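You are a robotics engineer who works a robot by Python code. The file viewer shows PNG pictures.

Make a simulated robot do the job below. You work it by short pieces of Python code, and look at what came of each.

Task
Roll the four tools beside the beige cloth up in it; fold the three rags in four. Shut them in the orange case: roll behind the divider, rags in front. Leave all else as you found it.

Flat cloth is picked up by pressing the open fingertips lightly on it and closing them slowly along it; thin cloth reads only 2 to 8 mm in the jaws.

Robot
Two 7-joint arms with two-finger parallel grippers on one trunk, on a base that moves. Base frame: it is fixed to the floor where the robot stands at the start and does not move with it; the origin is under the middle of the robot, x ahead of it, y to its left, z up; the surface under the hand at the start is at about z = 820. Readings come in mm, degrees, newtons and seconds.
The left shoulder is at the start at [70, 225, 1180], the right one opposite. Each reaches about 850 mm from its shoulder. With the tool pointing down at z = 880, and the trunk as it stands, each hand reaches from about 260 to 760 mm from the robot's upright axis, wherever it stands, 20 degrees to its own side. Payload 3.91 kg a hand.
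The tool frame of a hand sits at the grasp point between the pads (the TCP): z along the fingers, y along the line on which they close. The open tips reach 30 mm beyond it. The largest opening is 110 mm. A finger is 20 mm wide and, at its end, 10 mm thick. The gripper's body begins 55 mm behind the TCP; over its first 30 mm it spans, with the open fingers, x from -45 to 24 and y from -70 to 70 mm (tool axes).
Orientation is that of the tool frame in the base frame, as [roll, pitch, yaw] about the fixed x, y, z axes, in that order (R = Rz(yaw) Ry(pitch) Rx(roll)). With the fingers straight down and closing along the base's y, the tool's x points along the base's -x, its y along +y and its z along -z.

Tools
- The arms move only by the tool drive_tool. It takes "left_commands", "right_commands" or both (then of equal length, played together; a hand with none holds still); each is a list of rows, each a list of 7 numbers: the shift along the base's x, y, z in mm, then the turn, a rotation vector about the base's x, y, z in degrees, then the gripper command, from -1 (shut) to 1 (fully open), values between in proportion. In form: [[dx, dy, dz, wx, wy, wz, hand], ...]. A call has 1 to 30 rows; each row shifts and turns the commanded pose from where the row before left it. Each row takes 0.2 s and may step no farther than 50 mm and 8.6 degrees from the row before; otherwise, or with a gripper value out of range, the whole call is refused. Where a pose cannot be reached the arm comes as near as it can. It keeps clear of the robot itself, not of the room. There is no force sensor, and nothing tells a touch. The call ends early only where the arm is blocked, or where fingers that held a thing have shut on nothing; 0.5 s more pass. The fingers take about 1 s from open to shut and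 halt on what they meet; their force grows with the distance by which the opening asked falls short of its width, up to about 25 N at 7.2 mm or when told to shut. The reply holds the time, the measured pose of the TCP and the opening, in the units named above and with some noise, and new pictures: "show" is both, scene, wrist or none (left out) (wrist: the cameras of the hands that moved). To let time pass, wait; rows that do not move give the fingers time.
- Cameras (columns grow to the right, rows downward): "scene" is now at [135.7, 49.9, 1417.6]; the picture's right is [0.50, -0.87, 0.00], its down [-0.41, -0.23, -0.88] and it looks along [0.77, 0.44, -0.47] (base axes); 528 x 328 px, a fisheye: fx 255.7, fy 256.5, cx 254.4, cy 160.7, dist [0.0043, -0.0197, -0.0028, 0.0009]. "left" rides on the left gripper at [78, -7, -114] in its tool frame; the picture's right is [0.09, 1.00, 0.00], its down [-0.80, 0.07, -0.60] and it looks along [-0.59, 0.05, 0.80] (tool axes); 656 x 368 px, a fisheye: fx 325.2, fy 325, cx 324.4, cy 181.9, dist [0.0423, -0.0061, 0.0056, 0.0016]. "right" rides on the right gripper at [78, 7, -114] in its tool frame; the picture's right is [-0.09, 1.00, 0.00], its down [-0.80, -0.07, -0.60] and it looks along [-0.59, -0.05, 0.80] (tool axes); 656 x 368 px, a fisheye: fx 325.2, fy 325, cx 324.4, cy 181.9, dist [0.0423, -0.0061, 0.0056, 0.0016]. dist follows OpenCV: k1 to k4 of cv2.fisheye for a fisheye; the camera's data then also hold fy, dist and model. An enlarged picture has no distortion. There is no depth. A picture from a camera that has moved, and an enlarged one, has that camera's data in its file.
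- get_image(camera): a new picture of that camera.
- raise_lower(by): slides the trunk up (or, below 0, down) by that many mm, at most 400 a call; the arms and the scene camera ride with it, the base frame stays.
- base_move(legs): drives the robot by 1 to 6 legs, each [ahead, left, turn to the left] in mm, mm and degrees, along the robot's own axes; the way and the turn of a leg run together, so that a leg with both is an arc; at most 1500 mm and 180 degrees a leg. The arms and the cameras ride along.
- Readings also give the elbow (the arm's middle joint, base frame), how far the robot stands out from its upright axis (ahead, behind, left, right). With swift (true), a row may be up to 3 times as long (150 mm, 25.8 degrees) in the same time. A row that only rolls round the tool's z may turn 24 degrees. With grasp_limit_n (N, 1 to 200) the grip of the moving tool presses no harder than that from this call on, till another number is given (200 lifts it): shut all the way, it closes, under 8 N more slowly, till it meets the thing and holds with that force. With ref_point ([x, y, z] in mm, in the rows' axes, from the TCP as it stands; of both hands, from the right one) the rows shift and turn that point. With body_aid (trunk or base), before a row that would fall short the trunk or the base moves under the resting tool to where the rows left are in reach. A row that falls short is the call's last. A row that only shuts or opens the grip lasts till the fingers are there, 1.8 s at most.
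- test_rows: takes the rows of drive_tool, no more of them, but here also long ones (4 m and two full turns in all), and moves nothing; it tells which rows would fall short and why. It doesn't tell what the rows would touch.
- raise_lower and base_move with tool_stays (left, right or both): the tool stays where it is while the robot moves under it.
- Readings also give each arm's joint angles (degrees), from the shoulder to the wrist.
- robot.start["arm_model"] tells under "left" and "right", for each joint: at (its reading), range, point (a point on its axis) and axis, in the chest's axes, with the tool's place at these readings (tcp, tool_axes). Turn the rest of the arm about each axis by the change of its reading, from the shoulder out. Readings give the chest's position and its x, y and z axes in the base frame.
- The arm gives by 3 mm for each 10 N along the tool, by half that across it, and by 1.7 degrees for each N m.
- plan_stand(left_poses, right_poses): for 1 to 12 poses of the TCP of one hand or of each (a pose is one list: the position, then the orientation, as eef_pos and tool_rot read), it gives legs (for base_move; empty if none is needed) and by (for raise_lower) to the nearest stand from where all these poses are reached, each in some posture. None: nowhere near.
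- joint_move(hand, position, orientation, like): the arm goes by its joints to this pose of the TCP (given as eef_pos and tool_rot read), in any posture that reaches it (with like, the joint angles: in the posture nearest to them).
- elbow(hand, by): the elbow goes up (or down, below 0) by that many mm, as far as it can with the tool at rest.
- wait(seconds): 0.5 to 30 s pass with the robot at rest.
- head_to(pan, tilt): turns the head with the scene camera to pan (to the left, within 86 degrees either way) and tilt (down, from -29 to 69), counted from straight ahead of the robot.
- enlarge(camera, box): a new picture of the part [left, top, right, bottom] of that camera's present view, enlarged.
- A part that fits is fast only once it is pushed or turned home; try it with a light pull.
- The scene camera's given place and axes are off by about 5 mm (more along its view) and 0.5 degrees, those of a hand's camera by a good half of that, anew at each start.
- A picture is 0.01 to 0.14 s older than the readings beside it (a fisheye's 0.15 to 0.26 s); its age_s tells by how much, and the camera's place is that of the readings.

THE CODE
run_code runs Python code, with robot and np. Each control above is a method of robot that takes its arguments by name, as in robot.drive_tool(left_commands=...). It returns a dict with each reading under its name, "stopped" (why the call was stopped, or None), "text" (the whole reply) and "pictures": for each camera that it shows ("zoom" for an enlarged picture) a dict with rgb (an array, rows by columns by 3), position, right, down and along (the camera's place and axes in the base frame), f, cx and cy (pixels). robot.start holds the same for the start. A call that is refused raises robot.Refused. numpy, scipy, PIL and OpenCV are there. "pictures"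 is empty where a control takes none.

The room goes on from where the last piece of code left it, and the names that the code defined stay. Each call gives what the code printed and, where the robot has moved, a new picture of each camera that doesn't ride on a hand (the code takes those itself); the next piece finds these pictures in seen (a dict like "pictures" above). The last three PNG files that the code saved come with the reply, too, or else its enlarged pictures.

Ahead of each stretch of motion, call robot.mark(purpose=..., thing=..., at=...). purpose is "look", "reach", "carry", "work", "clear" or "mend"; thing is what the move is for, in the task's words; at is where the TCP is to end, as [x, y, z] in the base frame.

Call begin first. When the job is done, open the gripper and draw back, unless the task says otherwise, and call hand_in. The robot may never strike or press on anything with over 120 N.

Request:
begin()

```text
The code runs in /workdir/runs/start0.
time: 0.0
left_eef_pos: [386.6, 406.5, 1156.8]
left_tool_rot: [-179.9, 0.0, -179.9]
left_width: 109.8
left_joint angles: [2.1, 140.9, 6.2, 106.4, -79.1, 50.5, 113.7]
left_elbow: [81.0, 413.0, 1414.0]
right_eef_pos: [373.1, 47.2, 1287.0]
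right_tool_rot: [-179.9, -0.1, 179.9]
right_width: 109.8
right_joint angles: [168.6, -11.0, -125.8, 74.7, -84.0, 87.0, 151.0]
right_elbow: [139.0, -152.0, 1463.0]
trunk travel left (down, up): [-675.0, 265.0]
robot x, y, heading: [0.7, 0.8, -0.0]
stands out: [440.0, 260.0, 490.0, 290.0]
chest position: [3.2, 2.4, 1179.7]
chest axes: [[1.0, 0.0, -0.0027], [0.0, 1.0, -0.0021], [0.0027, 0.0021, 1.0]]
head pan, tilt: [29.8, 27.9]
at 0 s; pictures: scene
```

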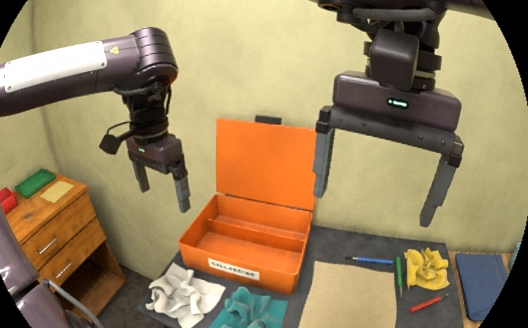

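```python
import json
print(robot.start.keys())
print(robot.start['text'])
print(robot.start['arm_model'])
from PIL import Image
def save(p,name,scale=1):
    im=Image.fromarray(p['rgb'])
    if scale!=1: im=im.resize((int(im.width*scale),int(im.height*scale)),Image.LANCZOS)
    im.save(name)
for c in ['left','right']:
    r=robot.get_image(camera=c)
    p=r['pictures'][c]
    print(c,{k:v for k,v in p.items() if k!='rgb'})
    save(p,c+'.png',1.5)
```

```text
dict_keys(['stopped', 'text', 'time', 'left_eef_pos', 'left_tool_rot', 'left_width', 'left_joint angles', 'left_elbow', 'right_eef_pos', 'right_tool_rot', 'right_width', 'right_joint angles', 'right_elbow', 'trunk travel left (down, up)', 'robot x, y, heading', 'stands out', 'chest position', 'chest axes', 'head pan, tilt', 'pictures', 'arm_model'])
time: 0.0
left_eef_pos: [386.6, 406.5, 1156.8]
left_tool_rot: [-179.9, 0.0, -179.9]
left_width: 109.8
left_joint angles: [2.1, 140.9, 6.2, 106.4, -79.1, 50.5, 113.7]
left_elbow: [81.0, 413.0, 1414.0]
right_eef_pos: [373.1, 47.2, 1287.0]
right_tool_rot: [-179.9, -0.1, 179.9]
right_width: 109.8
right_joint angles: [168.6, -11.0, -125.8, 74.7, -84.0, 87.0, 151.0]
right_elbow: [139.0, -152.0, 1463.0]
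trunk travel left (down, up): [-675.0, 265.0]
robot x, y, heading: [0.7, 0.8, -0.0]
stands out: [440.0, 260.0, 490.0, 290.0]
chest position: [3.2, 2.4, 1179.7]
chest axes: [[1.0, 0.0, -0.0027], [0.0, 1.0, -0.0021], [0.0027, 0.0021, 1.0]]
head pan, tilt: [29.8, 27.9]
{'left': {'at': [2.13, 140.85, 6.18, 106.37, -79.05, 50.51, 113.67], 'range': [[-66.0, 170.0], [-23.0, 147.0], [-147.0, 147.0], [2.0, 144.0], [-84.0, 84.0], [-115.0, 115.0], [-172.0, 172.0]], 'point': [[66.8, 152.6, 0.7], [66.8, 222.6, 0.8], [64.0, 279.3, 70.7], [77.3, 409.8, 235.8], [355.7, 348.0, 218.4], [379.1, 401.1, 171.0], [379.5, 401.3, 116.0]], 'axis': [[0.0, -1.0, -0.0021], [0.9992, -0.0001, 0.0399], [0.0309, -0.6297, -0.7762], [0.1326, 0.7723, -0.6213], [-0.2496, -0.5806, -0.775], [-0.9166, 0.3998, -0.0044], [-0.0061, -0.0029, 1.0]], 'slides': [False, False, False, False, False, False, False], 'tcp': [380.3, 401.7, -19.0], 'tool_axes': [[-1.0, -0.0018, -0.0061], [-0.0018, 1.0, 0.0029], [0.0061, 0.0029, -1.0]]}, 'right': {'at': [168.57, -10.98, -125.78, 74.69, -84.02, 86.97, 150.99], 'range': [[-66.0, 170.0], [-23.0, 147.0], [-147.0, 147.0], [2.0, 144.0], [-84.0, 84.0], [-115.0, 115.0], [-172.0, 172.0]], 'point': [[66.8, -157.4, 0.1], [66.8, -227.4, -0.1], [84.1, -210.5, 86.6], [135.2, -155.0, 283.6], [299.8, 77.7, 303.4], [365.3, 41.3, 299.6], [365.5, 41.5, 244.6]], 'axis': [[0.0, -1.0, -0.0021], [0.9807, 0.0004, -0.1955], [0.1919, 0.1884, 0.9632], [-0.8174, 0.5739, 0.0506], [0.0417, -0.0286, 0.9987], [0.4864, 0.8737, 0.0048], [0.0045, 0.0029, -1.0]], 'slides': [False, False, False, False, False, False, False], 'tcp': [366.1, 41.9, 109.6], 'tool_axes': [[-1.0, 0.0016, -0.0045], [0.0016, 1.0, 0.003], [0.0045, 0.0029, -1.0]]}}
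left {'position': array([ 308.3,  400. , 1270.3]), 'right': array([-0.0898,  0.996 , -0.0032]), 'down': array([0.8   , 0.0741, 0.5954]), 'along': array([ 0.5932,  0.0509, -0.8035]), 'f': 325.2, 'cx': 324.4, 'cy': 181.9, 'fy': 325.0, 'dist': array([ 0.0423, -0.0061,  0.0056,  0.0016]), 'model': 'fisheye', 'age_s': 0.199}
right {'position': array([ 295.9,   54. , 1400.1]), 'right': array([ 0.0896,  0.996 , -0.0027]), 'down': array([ 0.801 , -0.0704,  0.5944]), 'along': array([ 0.5918, -0.0554, -0.8041]), 'f': 325.2, 'cx': 324.4, 'cy': 181.9, 'fy': 325.0, 'dist': array([ 0.0423, -0.0061,  0.0056,  0.0016]), 'model': 'fisheye', 'age_s': 0.173}
at 0 s; pictures: left.png, right.png
```

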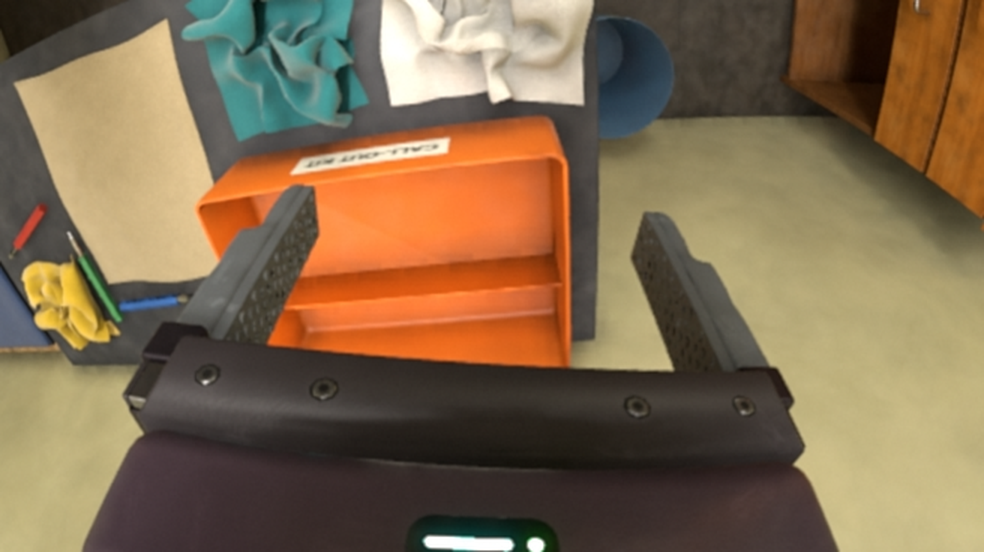

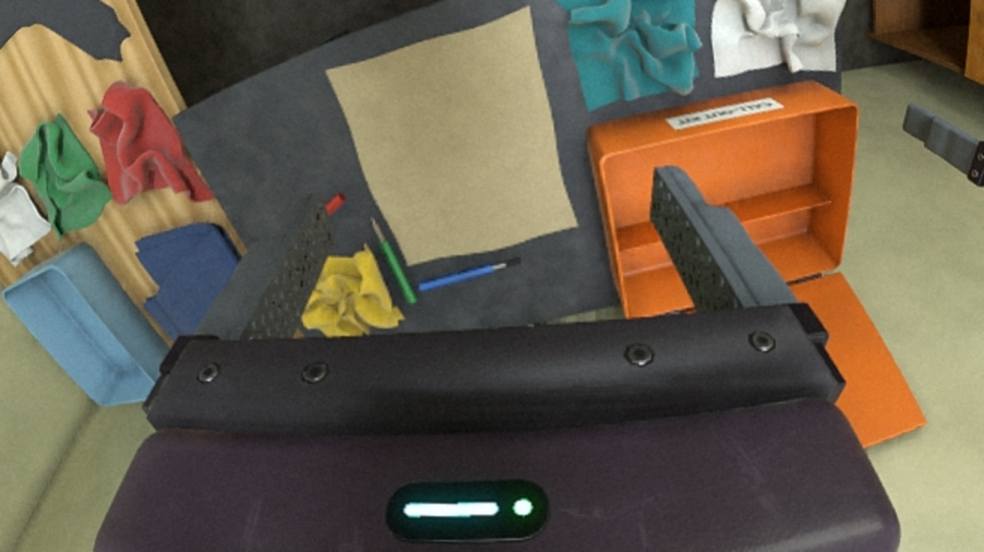

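```python
robot.mark(purpose="look",thing="table with beige cloth, tools, rags and case",at=[373,47,1287])
r=robot.head_to(pan=0,tilt=52)
p=r['pictures']['scene']
print({k:v for k,v in p.items() if k!='rgb'})
save(p,'s.png',2)
```

```text
{'position': array([ 131. ,    2.8, 1381.1]), 'right': array([-9.0e-04, -1.0e+00,  2.1e-03]), 'down': array([-7.896e-01, -5.000e-04, -6.136e-01]), 'along': array([ 0.6136, -0.0022, -0.7896]), 'f': 255.7, 'cx': 254.4, 'cy': 160.7, 'fy': 256.5, 'dist': array([ 0.0043, -0.0197, -0.0028,  0.0009]), 'model': 'fisheye', 'age_s': 0.221}
at 1 s; pictures: scene, s.png
```

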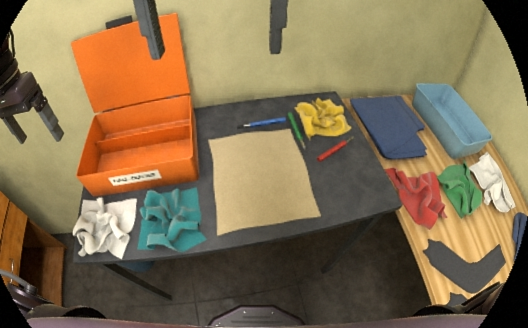

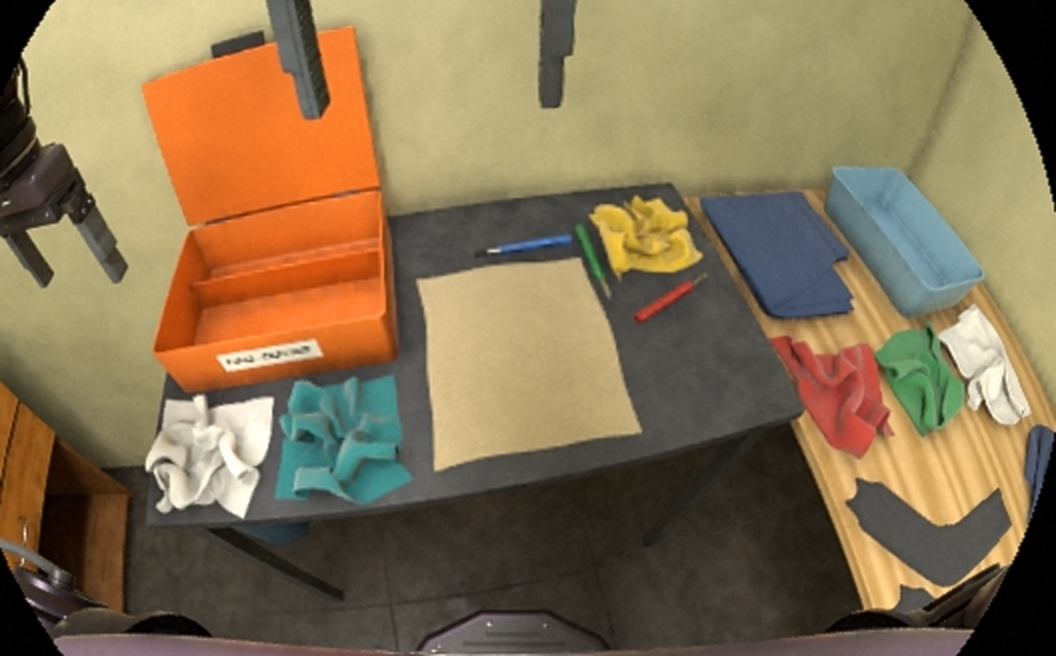

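```python
def zoom(cam,box,name,scale=1):
    r=robot.enlarge(camera=cam,box=box)
    p=r['pictures']['zoom']
    save(p,name,scale)
    return p
z1=zoom('scene',[225,80,385,180],'z1.png')
print({k:v for k,v in z1.items() if k!='rgb'}, z1['rgb'].shape)
z2=zoom('scene',[60,170,230,275],'z2.png')
z3=zoom('scene',[50,0,230,200],'z3.png')
```

```text
{'position': array([ 131. ,    2.8, 1381.1]), 'right': array([-9.0e-04, -1.0e+00,  2.1e-03]), 'down': array([-7.896e-01, -5.000e-04, -6.136e-01]), 'along': array([ 0.6136, -0.0022, -0.7896]), 'f': 752.0, 'cx': 89.5, 'cy': 367.8, 'age_s': 0.221} (528, 528, 3)
at 1 s; pictures: z1.png, z2.png, z3.png
```

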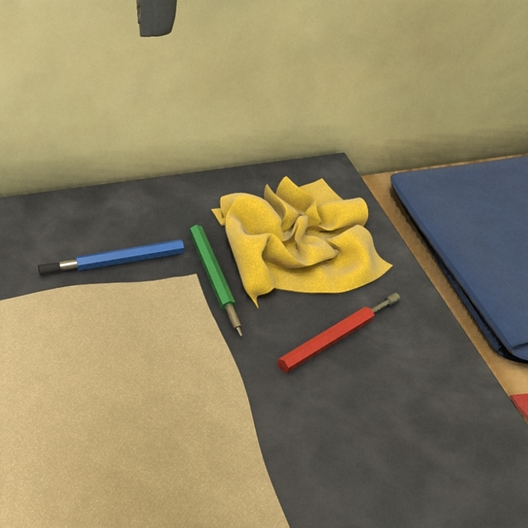

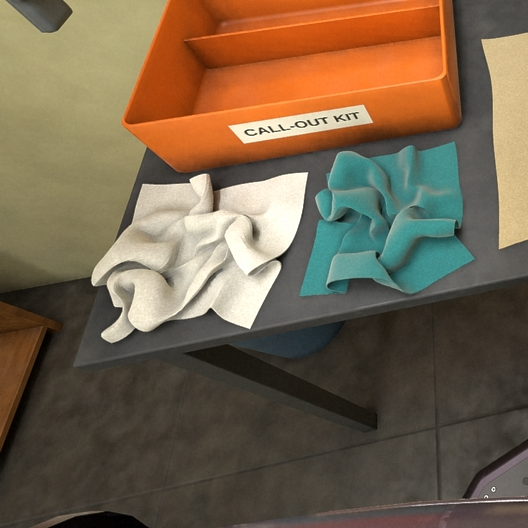

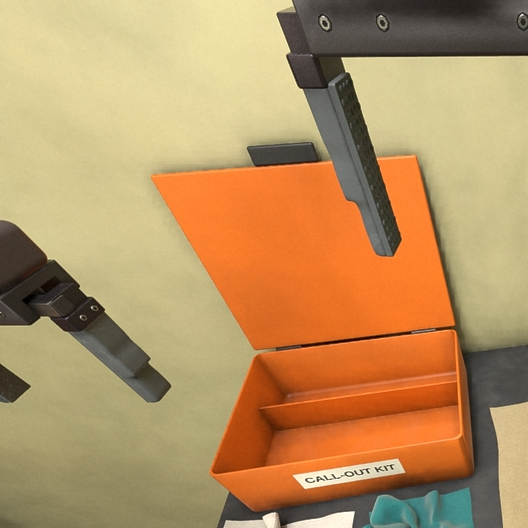

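```python
z1=zoom('right',[170,140,310,240],'z1.png',1.5)
z2=zoom('left',[0,120,130,250],'z2.png',1.5)
z3=zoom('scene',[285,85,365,145],'z3.png',1.5)
```

```text
at 1 s; pictures: z1.png, z2.png, z3.png
```

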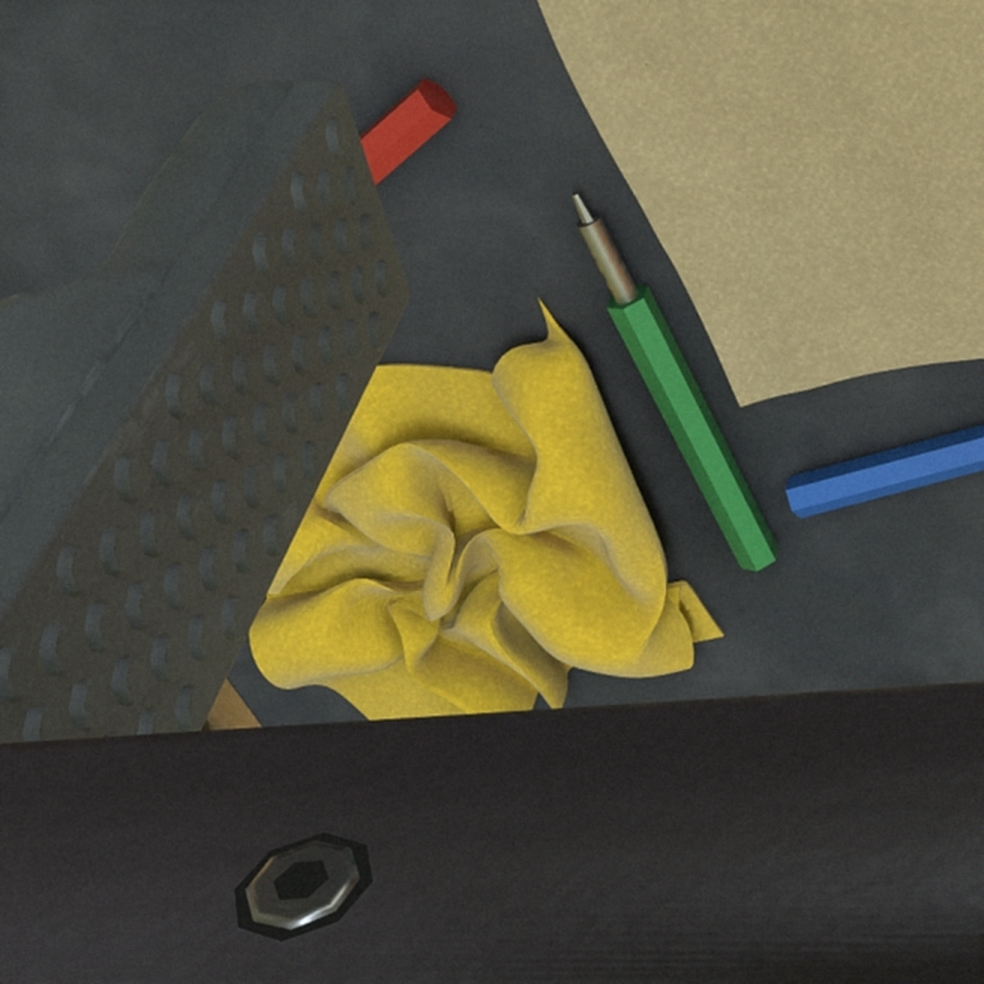

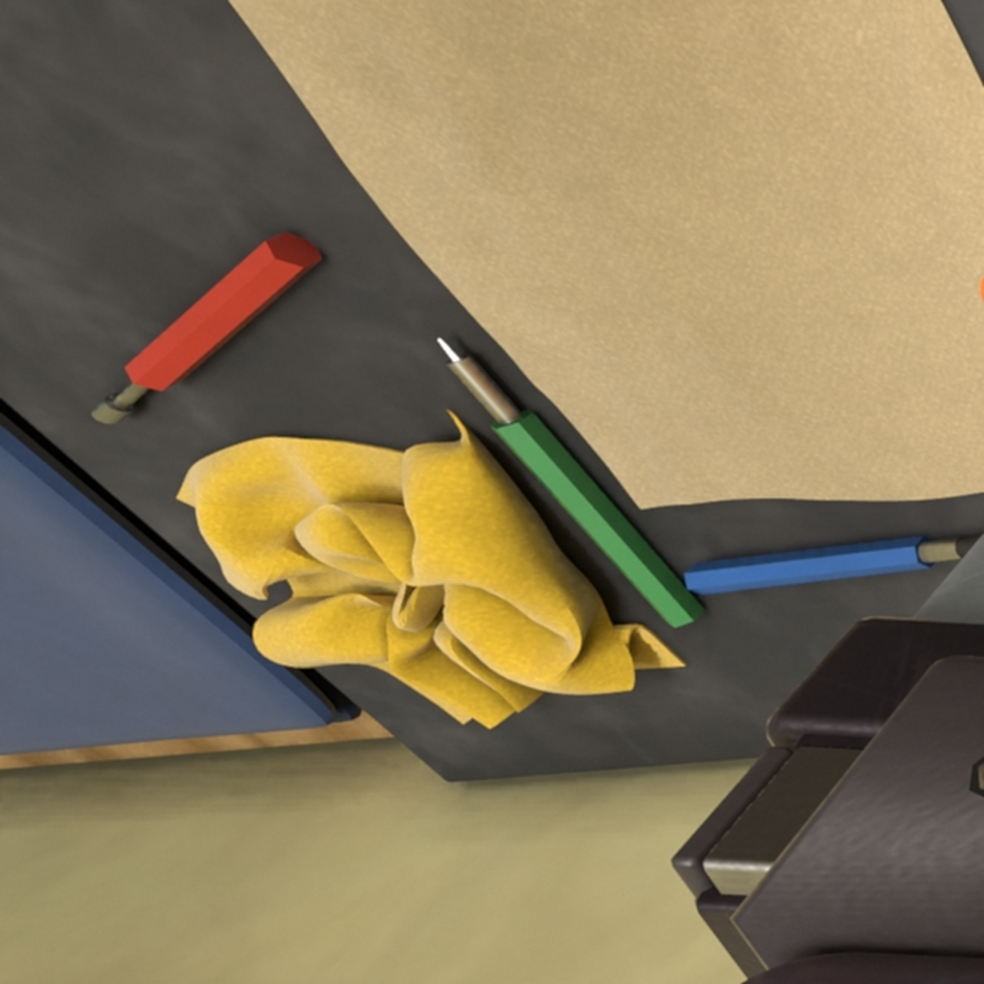

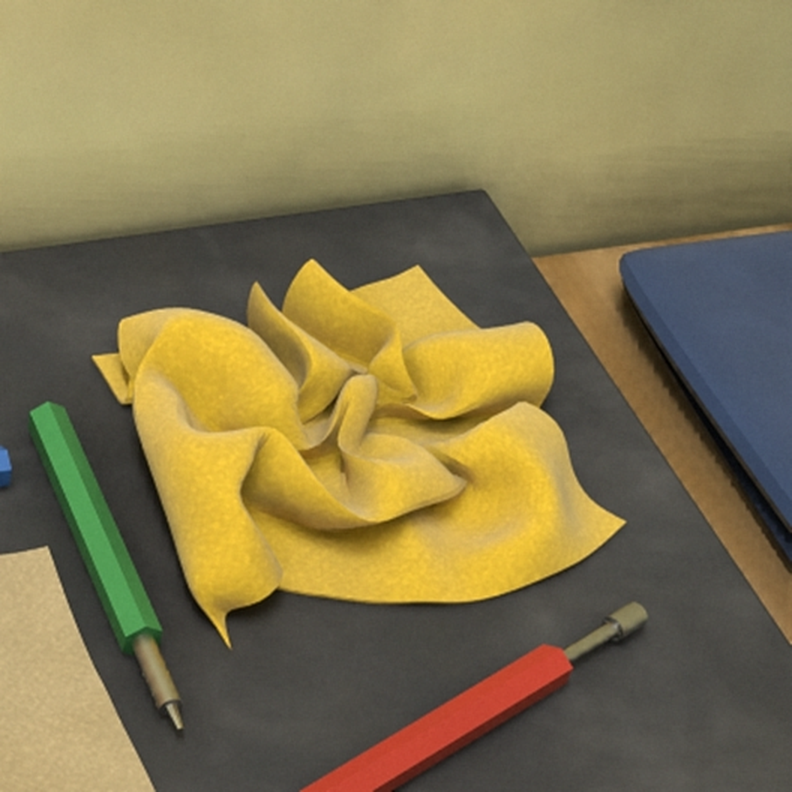

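```python
import cv2
from scipy.spatial.transform import Rotation as Rot
from PIL import ImageDraw
def proj(p,P):
    P=np.atleast_2d(np.asarray(P,float)); d=P-np.asarray(p['position'])
    x=d@np.asarray(p['right']); y=d@np.asarray(p['down']); z=d@np.asarray(p['along'])
    fy=p.get('fy',p['f'])
    if p.get('model')=='fisheye':
        r=np.hypot(x,y); th=np.arctan2(r,z); k=p['dist']
        td=th*(1+k[0]*th**2+k[1]*th**4+k[2]*th**6+k[3]*th**8)
        s=td/np.maximum(r,1e-9)
        return np.stack([p['cx']+p['f']*x*s,p['cy']+fy*y*s],-1)
    z=np.where(z>1e-6,z,1e-6)
    return np.stack([p['cx']+p['f']*x/z,p['cy']+fy*y/z],-1)
def ray(p,uv):
    u,v=uv; fy=p.get('fy',p['f'])
    x=(u-p['cx'])/p['f']; y=(v-p['cy'])/fy
    if p.get('model')=='fisheye':
        td=np.hypot(x,y); k=p['dist']; th=td
        for _ in range(20):
            f=th*(1+k[0]*th**2+k[1]*th**4+k[2]*th**6+k[3]*th**8)-td
            df=1+3*k[0]*th**2+5*k[1]*th**4+7*k[2]*th**6+9*k[3]*th**8
            th-=f/df
        s=np.sin(th)/max(td,1e-9); c=np.array([x*s,y*s,np.cos(th)])
    else: c=np.array([x,y,1.])
    d=c[0]*np.asarray(p['right'])+c[1]*np.asarray(p['down'])+c[2]*np.asarray(p['along'])
    return np.asarray(p['position'],float),d/np.linalg.norm(d)
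def onz(p,uv,z):
    o,d=ray(p,uv); return o+d*(z-o[2])/d[2]
def tri(obs):
    A=np.zeros((3,3));b=np.zeros(3);R=[]
    for p,uv in obs:
        o,d=ray(p,uv); M=np.eye(3)-np.outer(d,d); A+=M;b+=M@o;R.append((o,M))
    X=np.linalg.solve(A,b)
    return X.round(1),[round(float(np.linalg.norm(M@(X-o))),1) for o,M in R]
def ortho(ps,xr,yr,z,s=1.0,name=None,grid=50):
    # picture: up=+x, left=+y
    if isinstance(ps,dict): ps=[ps]
    H=int((xr[1]-xr[0])*s);W=int((yr[1]-yr[0])*s)
    X=xr[1]-(np.arange(H)+.5)/s;Y=yr[1]-(np.arange(W)+.5)/s
    G=np.stack([np.repeat(X,W),np.tile(Y,H),np.full(H*W,float(z))],-1)
    out=np.zeros((H,W,3),np.uint8)
    for p in ps:
        uv=proj(p,G).reshape(H,W,2).astype(np.float32)
        im=cv2.remap(p['rgb'],uv[...,0],uv[...,1],cv2.INTER_CUBIC)
        h,w=p['rgb'].shape[:2]
        m=(uv[...,0]>=1)&(uv[...,0]<w-2)&(uv[...,1]>=1)&(uv[...,1]<h-2)
        out[m]=im[m]
    raw=out.copy()
    if name:
        im=Image.fromarray(out);d=ImageDraw.Draw(im,'RGBA')
        if grid:
            for x in range(int(np.ceil(xr[0]/grid))*grid,int(xr[1])+1,grid):
                v=(xr[1]-x)*s; d.line([(0,v),(W,v)],fill=(255,255,255,70)); d.text((2,v-11),str(x),fill=(255,255,0,255))
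            for y in range(int(np.ceil(yr[0]/grid))*grid,int(yr[1])+1,grid):
                u=(yr[1]-y)*s; d.line([(u,0),(u,H)],fill=(255,255,255,70)); d.text((u+2,2),str(y),fill=(0,255,255,255))
        im.save(name)
    return raw
def pic(cam): return robot.get_image(camera=cam)['pictures'][cam]
def zoomp(cam,box): return robot.enlarge(camera=cam,box=[int(b) for b in box])['pictures']['zoom']
def zoom_at(cam,P,half,base=None):
    p=base or pic(cam); uv=proj(p,P)[0]; h,w=p['rgb'].shape[:2]
    b=[max(0,uv[0]-half),max(0,uv[1]-half),min(w,uv[0]+half),min(h,uv[1]+half)]
    return zoomp(cam,b)
S0=pic('scene');L0=pic('left');R0=pic('right')
tiles=[zoomp('scene',[x,y,x+130,y+130]) for x in (50,150,250,330) for y in (60,150)]
ortho([S0]+tiles,(200,850),(-600,550),820,1.2,'o1.png')
ortho([R0],(200,850),(-600,550),820,1.2,'o2.png')
ortho([L0],(200,850),(-600,550),820,1.2,'o3.png')
```

```text
at 1 s; pictures: o1.png, o2.png, o3.png
```

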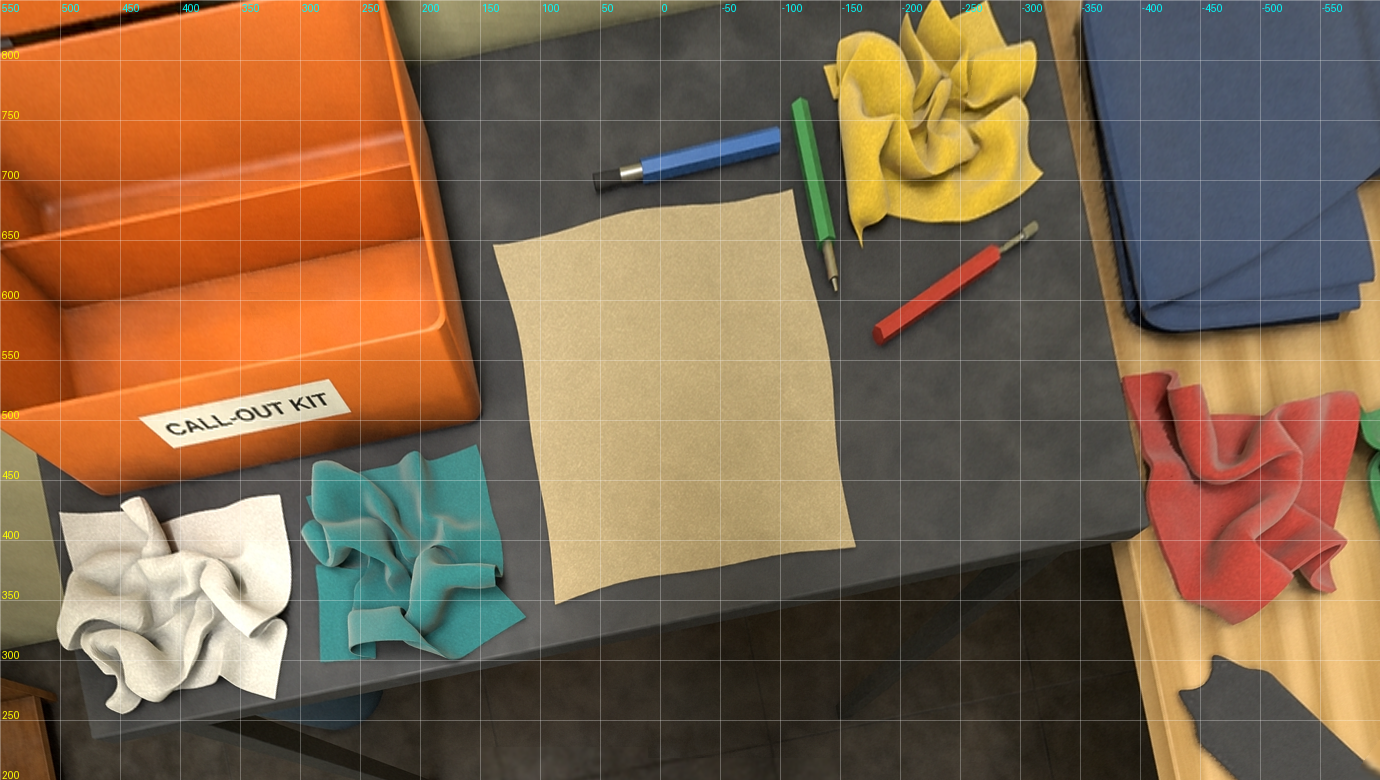

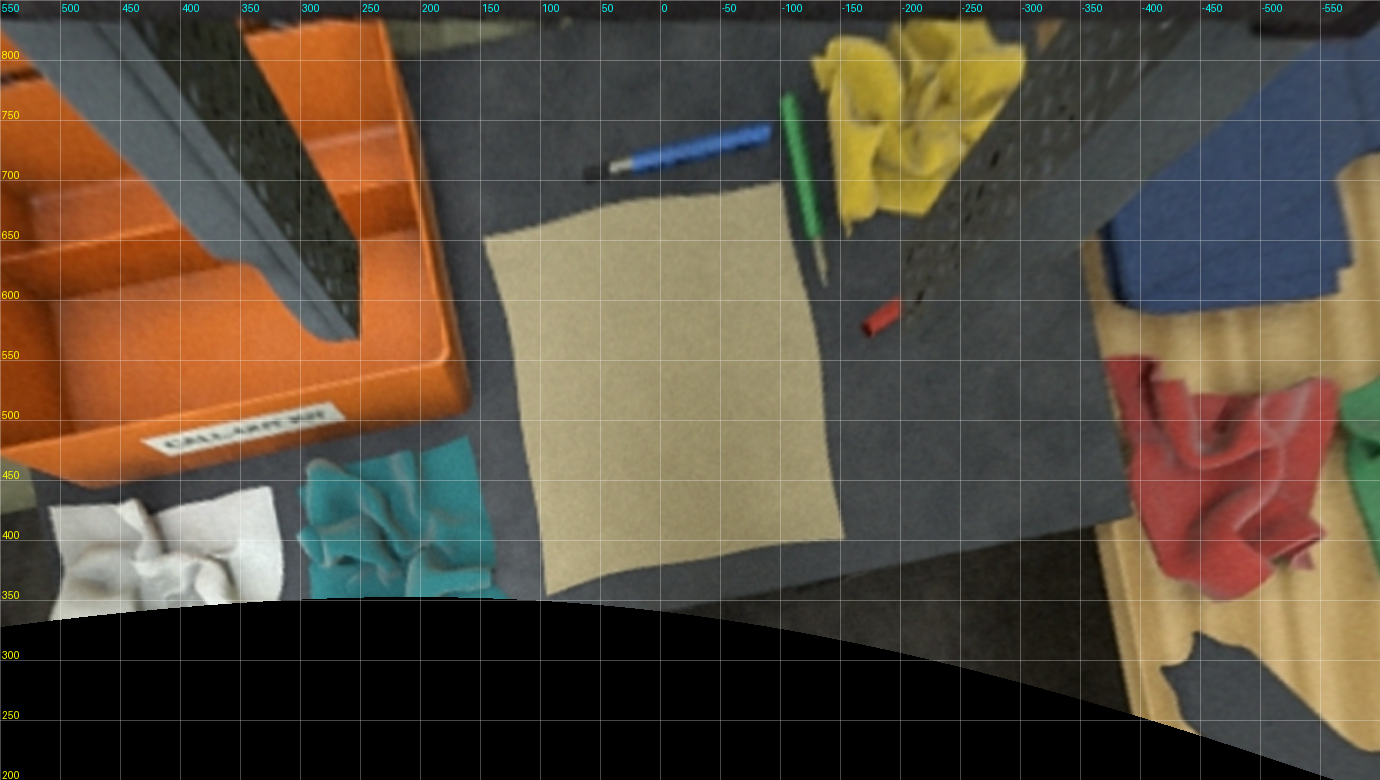

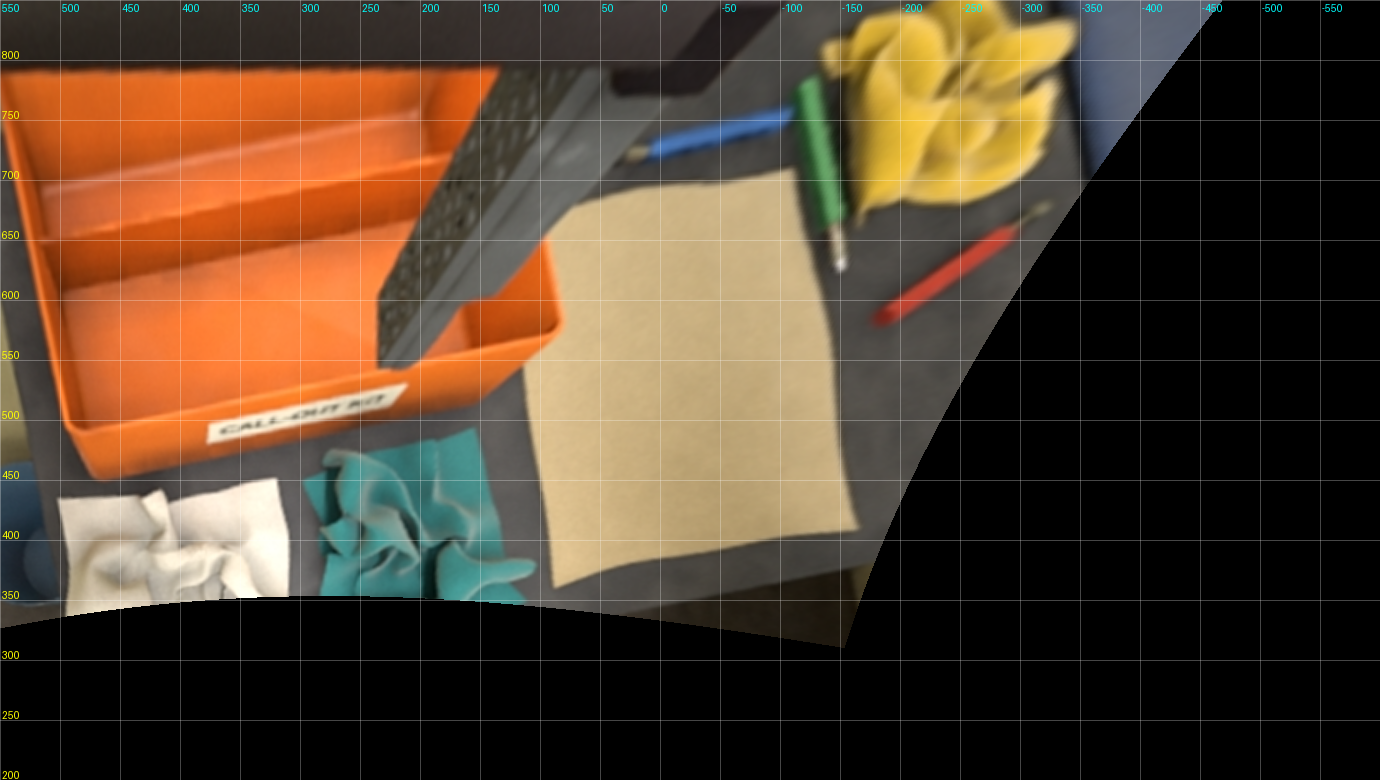

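```python
import time
AM=robot.start['arm_model']
def fk(h,q,full=False):
    m=AM[h]; R=np.eye(3); t=np.zeros(3); pts=[];axs=[]
    for i in range(7):
        a=np.array(m['axis'][i]);a=a/np.linalg.norm(a);p=np.array(m['point'][i])
        pts.append(R@p+t);axs.append(R@a)
        Ri=Rot.from_rotvec(a*np.radians(q[i]-m['at'][i])).as_matrix()
        t=R@(p-Ri@p)+t; R=R@Ri
    T=R@np.array(m['tcp'])+t; A=R@np.array(m['tool_axes']).T
    return (T,A,np.array(pts),np.array(axs)) if full else (T,A)
for h in ('left','right'):
    T,A,P,X=fk(h,[0,0,0,0,0,0,0],True); print(h,T.round(),A.round(2),P.round(),X.round(2))
za=zoomp('scene',[70,90,210,200]); save(za,'z1.png',2)
zb=zoomp('scene',[65,5,195,115]); save(zb,'z2.png',2)
zc=zoomp('right',[380,40,640,300]); save(zc,'z3.png',1.5)
```

```text
left [  69.  224. -849.] [[-1.  0.  0.]
 [ 0.  1.  0.]
 [-0.  0. -1.]] [[  67.  153.    1.]
 [  67.  223.    1.]
 [  67.  223.  -89.]
 [  88.  223. -299.]
 [  68.  224. -584.]
 [  69.  224. -659.]
 [  69.  224. -714.]] [[ 0. -1. -0.]
 [ 1. -0.  0.]
 [-0. -0.  1.]
 [-0. -1. -0.]
 [ 1. -0.  0.]
 [ 0. -1. -0.]
 [-0. -0.  1.]]
right [  69. -226. -850.] [[-1. -0.  0.]
 [-0.  1.  0.]
 [-0.  0. -1.]] [[  67. -157.    0.]
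 [  67. -227.    0.]
 [  67. -227.  -90.]
 [  88. -227. -300.]
 [  68. -226. -585.]
 [  69. -226. -660.]
 [  69. -226. -715.]] [[ 0. -1. -0.]
 [-1. -0. -0.]
 [ 0.  0. -1.]
 [ 0. -1. -0.]
 [-1. -0. -0.]
 [-0. -1. -0.]
 [ 0.  0. -1.]]
at 1 s; pictures: z1.png, z2.png, z3.png
```

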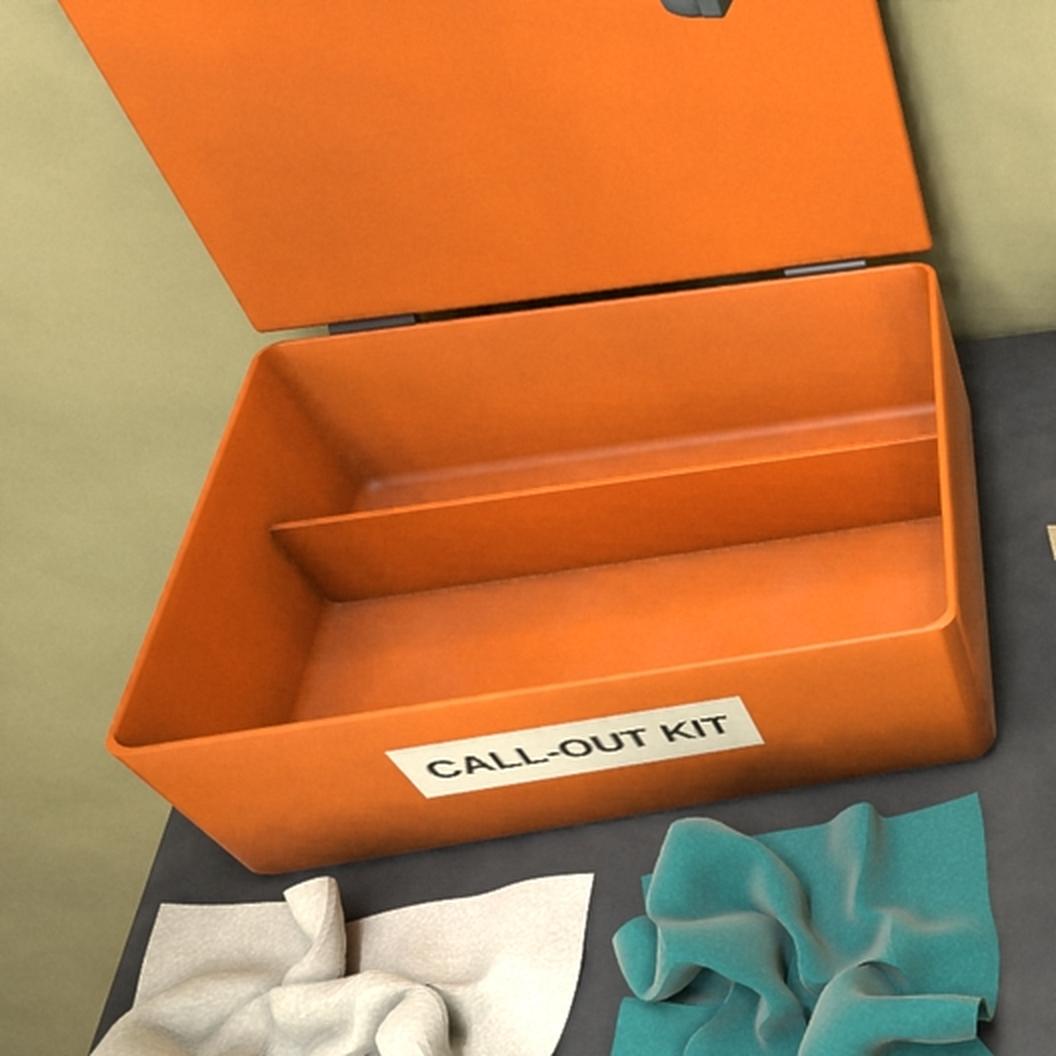

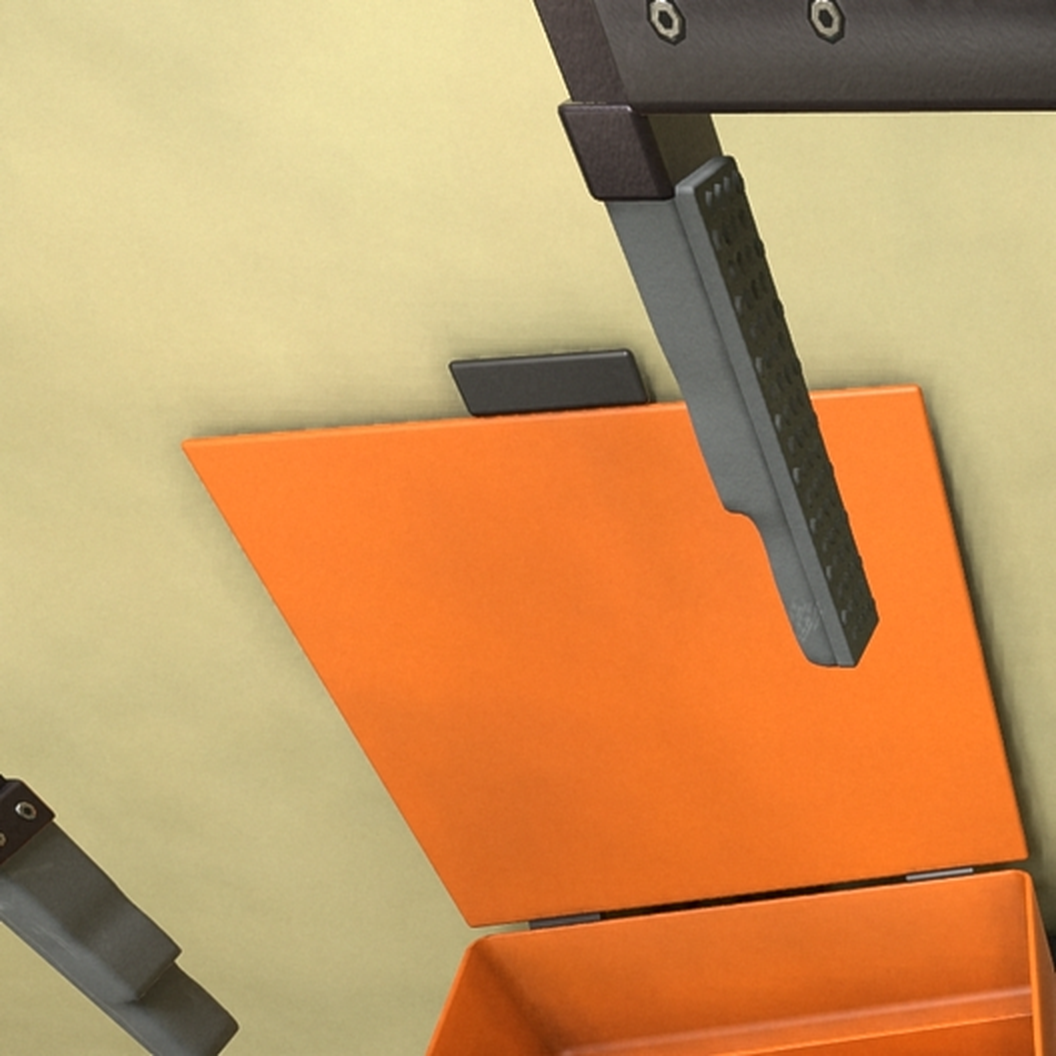

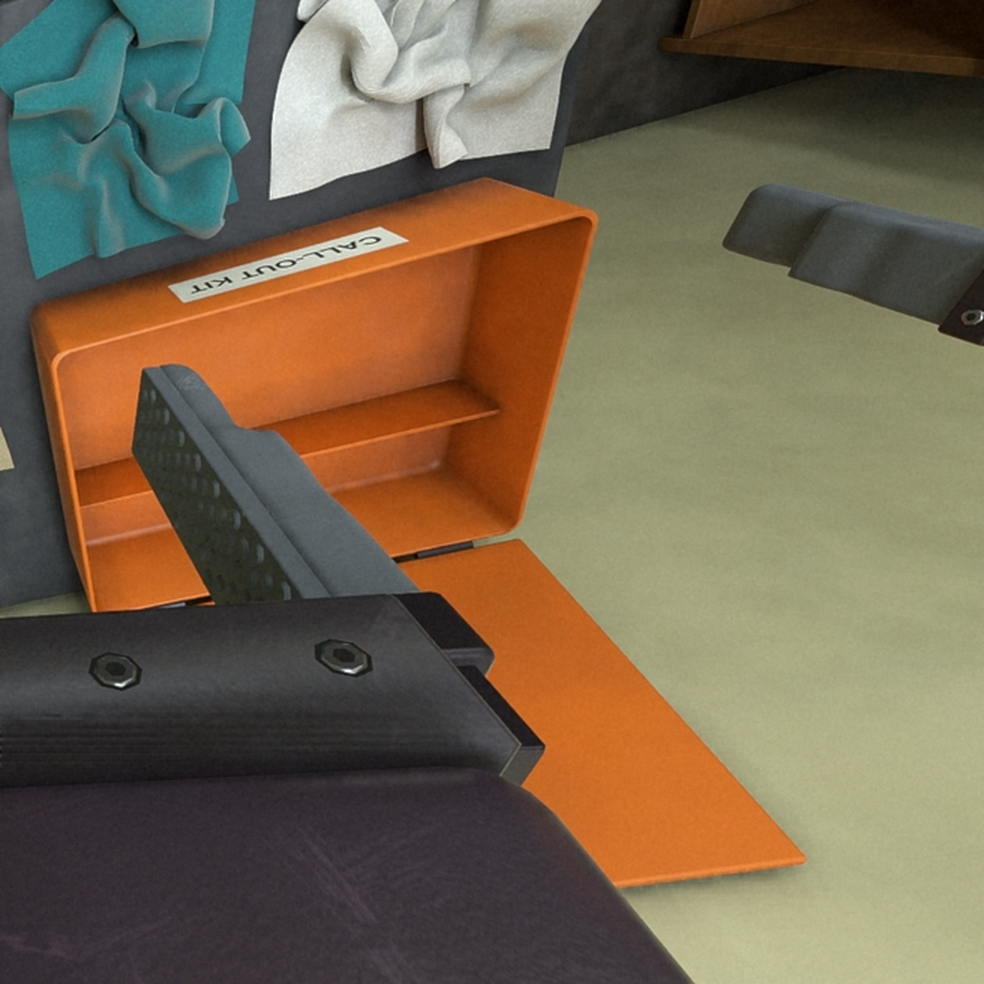

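```python
def crops(items,name,size=300,cols=4):
    # items: (picture, 3D point, label, halfwidth px) -> contact sheet with cross at the predicted place
    rows=(len(items)+cols-1)//cols
    sheet=Image.new('RGB',(cols*size,rows*size))
    for i,(p,uv,lab,hw) in enumerate(items):
        M=np.array([[2*hw/size,0,uv[0]-hw+hw/size],[0,2*hw/size,uv[1]-hw+hw/size]])
        im=cv2.warpAffine(p['rgb'],M,(size,size),flags=cv2.INTER_CUBIC|cv2.WARP_INVERSE_MAP)
        im=Image.fromarray(im);d=ImageDraw.Draw(im);c=size/2-.5
        for a,b in (((-12,0),(-3,0)),((3,0),(12,0)),((0,-12),(0,-3)),((0,3),(0,12))):
            d.line([(c+a[0],c+a[1]),(c+b[0],c+b[1])],fill=(255,0,255))
        d.text((3,3),lab,fill=(255,255,255))
        sheet.paste(im,((i%cols)*size,(i//cols)*size))
    sheet.save(name)
def refine(p,uv,win=9):
    g=cv2.cvtColor(p['rgb'],cv2.COLOR_RGB2GRAY).astype(np.float32)
    g=cv2.GaussianBlur(g,(0,0),1.0)
    c=np.array([[uv]],np.float32)
    cv2.cornerSubPix(g,c,(win,win),(-1,-1),(3,50,0.01))
    return c[0,0].astype(float)
def o2w(px,py,z=820): return [850-py/1.2,550-px/1.2,z]
feat={'scene':{'b_nl':(555,603),'b_nr':(855,546),'b_fr':(793,190),'b_fl':(493,245),'t_fr':(476,445),'w_fr':(280,495),'w_fl':(60,512),'lab_tl':(139,417),'lab_bl':(174,447),'lab_tr':(330,380),'lab_br':(350,411)},
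'right':{'b_nl':(546,595),'b_nr':(845,538),'b_fr':(782,182),'b_fl':(485,237),'t_fr':(467,437),'w_fr':(271,487),'w_fl':(51,506),'lab_tl':(141,438),'lab_bl':(168,456),'lab_tr':(331,404),'lab_br':(346,420)},
'left':{'b_nl':(554,587),'b_nr':(859,529),'b_fr':(794,169),'t_fr':(475,428),'w_fr':(277,478),'w_fl':(58,498),'lab_tl':(209,424),'lab_bl':(207,443),'lab_tr':(408,383),'lab_br':(392,405)}}
base={'scene':S0,'right':R0,'left':L0}
OBS=[]
for cam in feat:
    items=[]
    for k,q in feat[cam].items():
        P=o2w(*q); z=zoom_at(cam,P,44 if cam=='scene' else 55,base[cam])
        uv=proj(z,P)[0]; uv2=refine(z,uv,10)
        OBS.append([cam,z,k,uv2]); items.append((z,uv2,f'{cam} {k} {np.round(uv2-uv,1)}',30))
    crops(items,f'c_{cam}.png')
```

```text
at 1 s; pictures: c_scene.png, c_right.png, c_left.png
```

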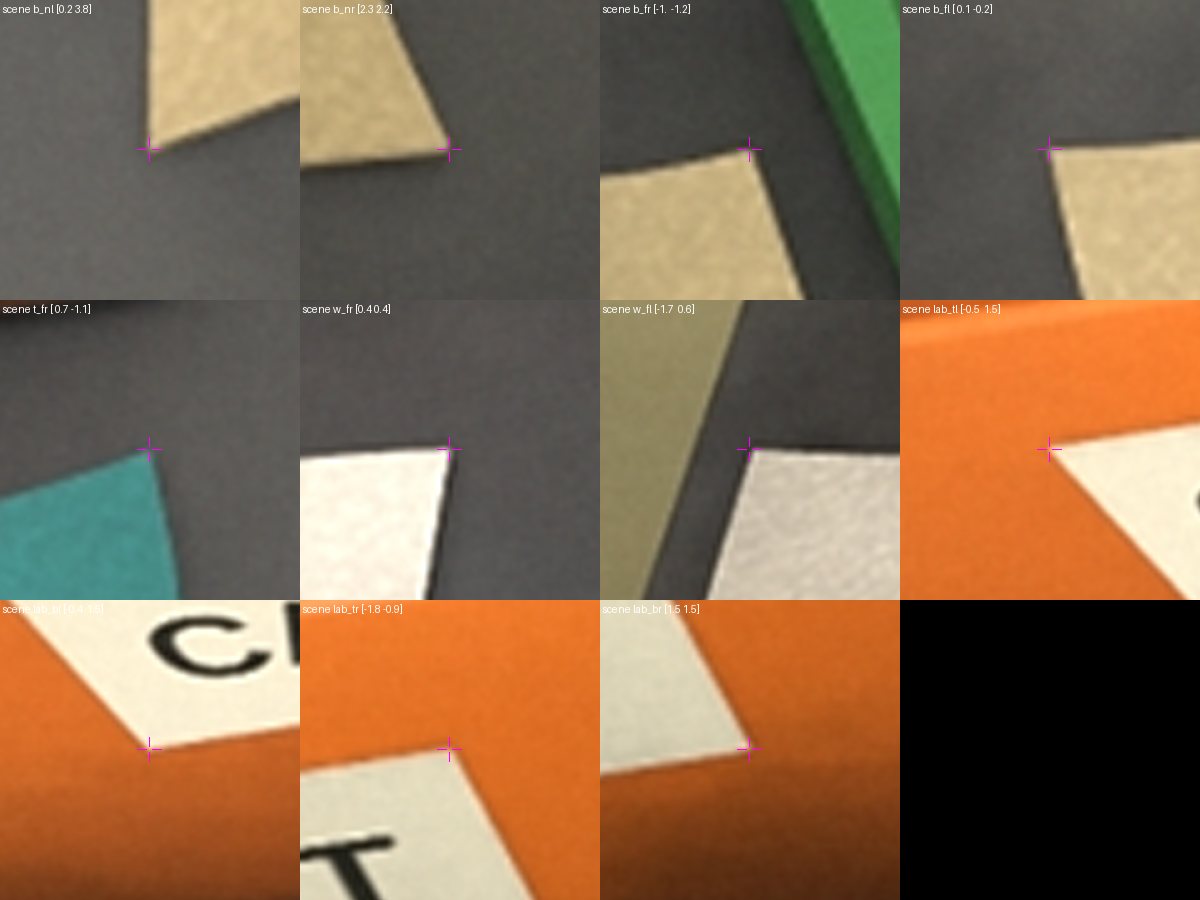

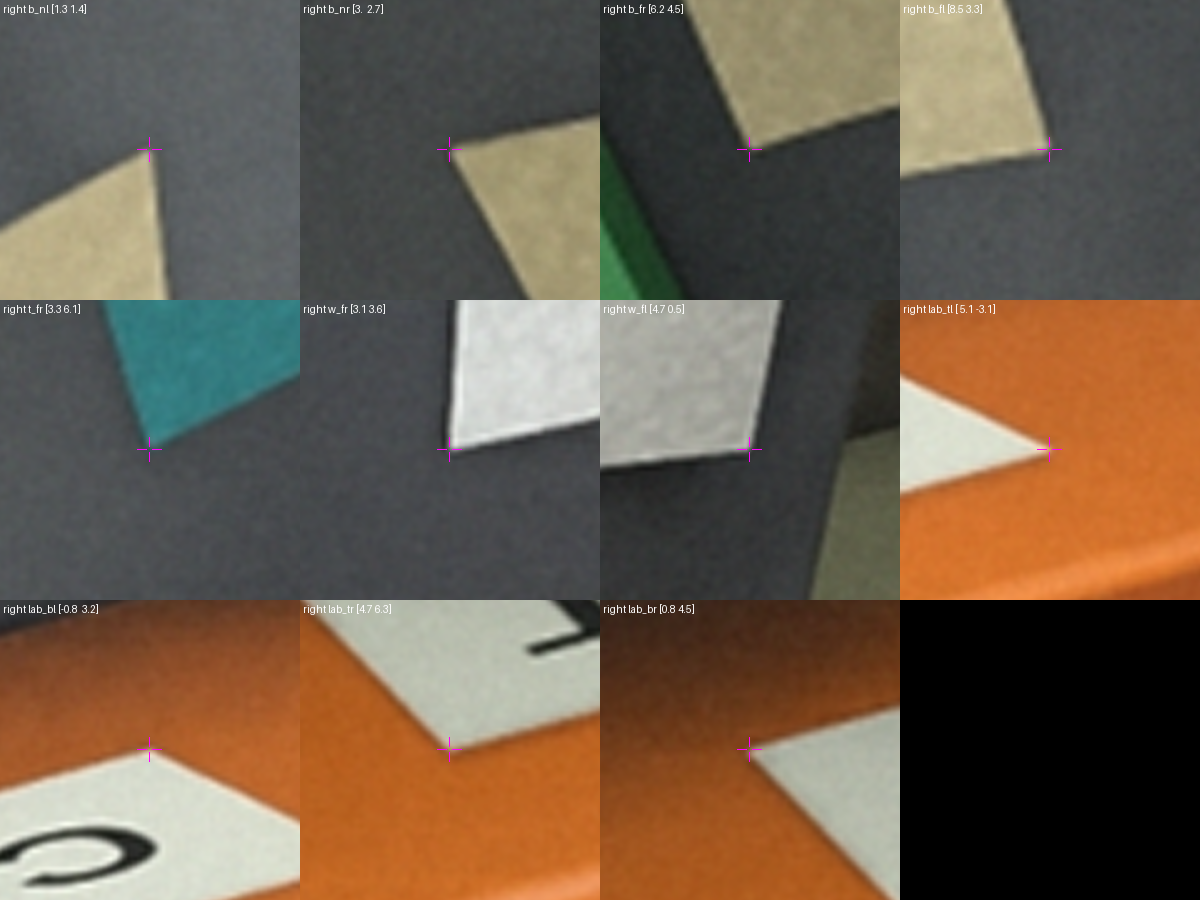

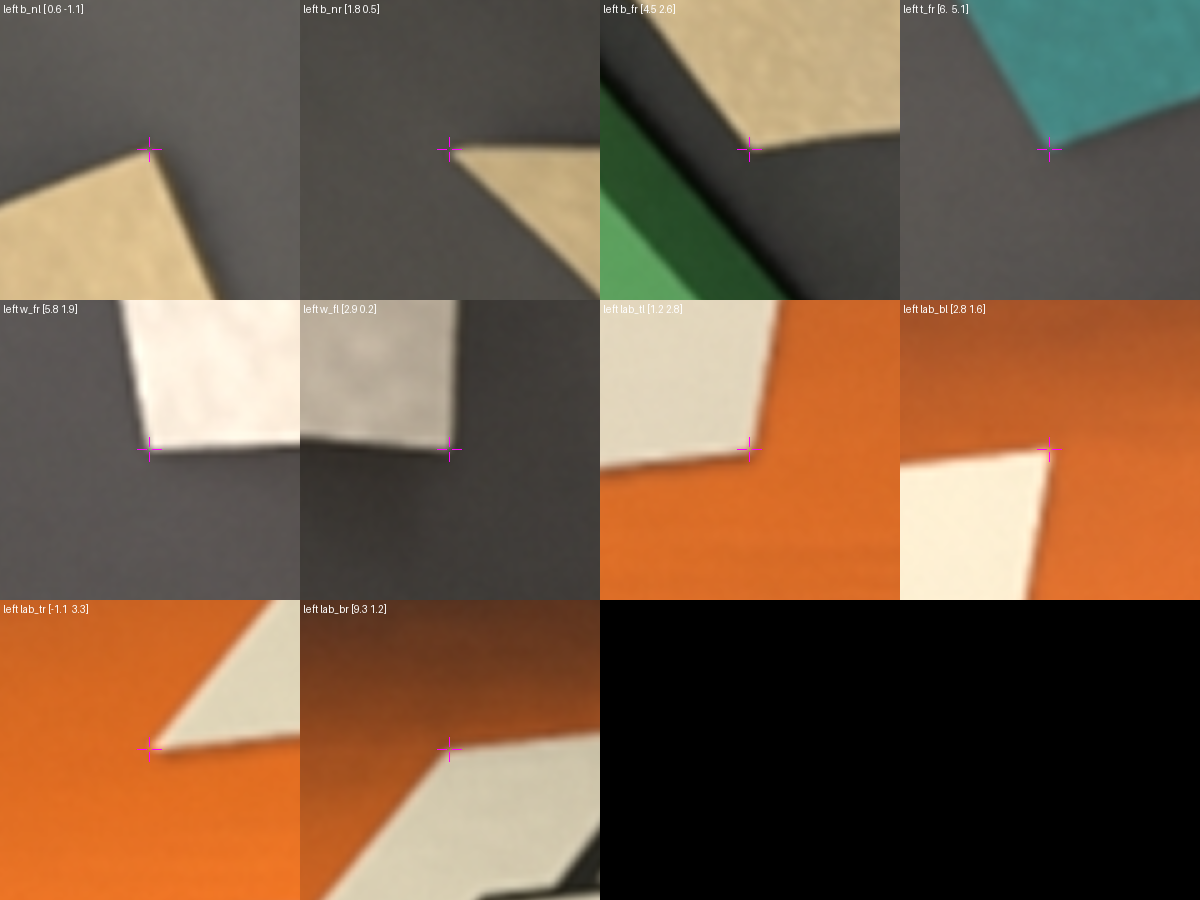

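```python
ST=r
def Rof(rpy): return Rot.from_euler('xyz',rpy,degrees=True).as_matrix()
def toolpts(st,h,pts): return np.array(st[h+'_eef_pos'])+np.atleast_2d(pts)@Rof(st[h+'_tool_rot']).T
st=robot.get_image(camera='scene'); print(st.keys())
st0=robot.start
def fingersheet(st,pairs,name,size=400,hw=70):
    sheet=Image.new('RGB',(4*size,((2*len(pairs)+3)//4)*size));out={}
    i=0
    for cam,h in pairs:
        b=pic(cam); w=st[h+'_width']/2
        for s in (-1,1):
            pts=toolpts(st,h,[[10,s*w,30],[-10,s*w,30],[10,s*(w+10),30],[-10,s*(w+10),30]])
            z=zoom_at(cam,pts.mean(0),44 if cam=='scene' else 55,b)
            uv=proj(z,pts); c=uv.mean(0); hw=max(40,np.abs(uv-c).max()*1.8); k=2*hw/size
            M=np.array([[k,0,c[0]-hw],[0,k,c[1]-hw]])
            im=Image.fromarray(cv2.warpAffine(z['rgb'],M,(size,size),flags=cv2.INTER_CUBIC|cv2.WARP_INVERSE_MAP)).point(lambda v:int(255*(v/255)**0.6))
            d=ImageDraw.Draw(im); q=(uv-(c-hw))/k
            for j,a in enumerate(q): d.ellipse([a[0]-2,a[1]-2,a[0]+2,a[1]+2],fill=['red','blue','yellow','cyan'][j])
            d.text((3,3),f'{cam} {h} {s}',fill='white')
            sheet.paste(im,((i%4)*size,(i//4)*size)); out[i]=(cam,h,s,z,c-hw,k,(i%4)*size,(i//4)*size,pts); i+=1
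    sheet.save(name); return out
FS=fingersheet(st0,[('left','left'),('right','right'),('scene','left'),('scene','right')],'f.png')
```

```text
dict_keys(['stopped', 'text', 'taken', 'pictures'])
at 1 s; pictures: f.png
```

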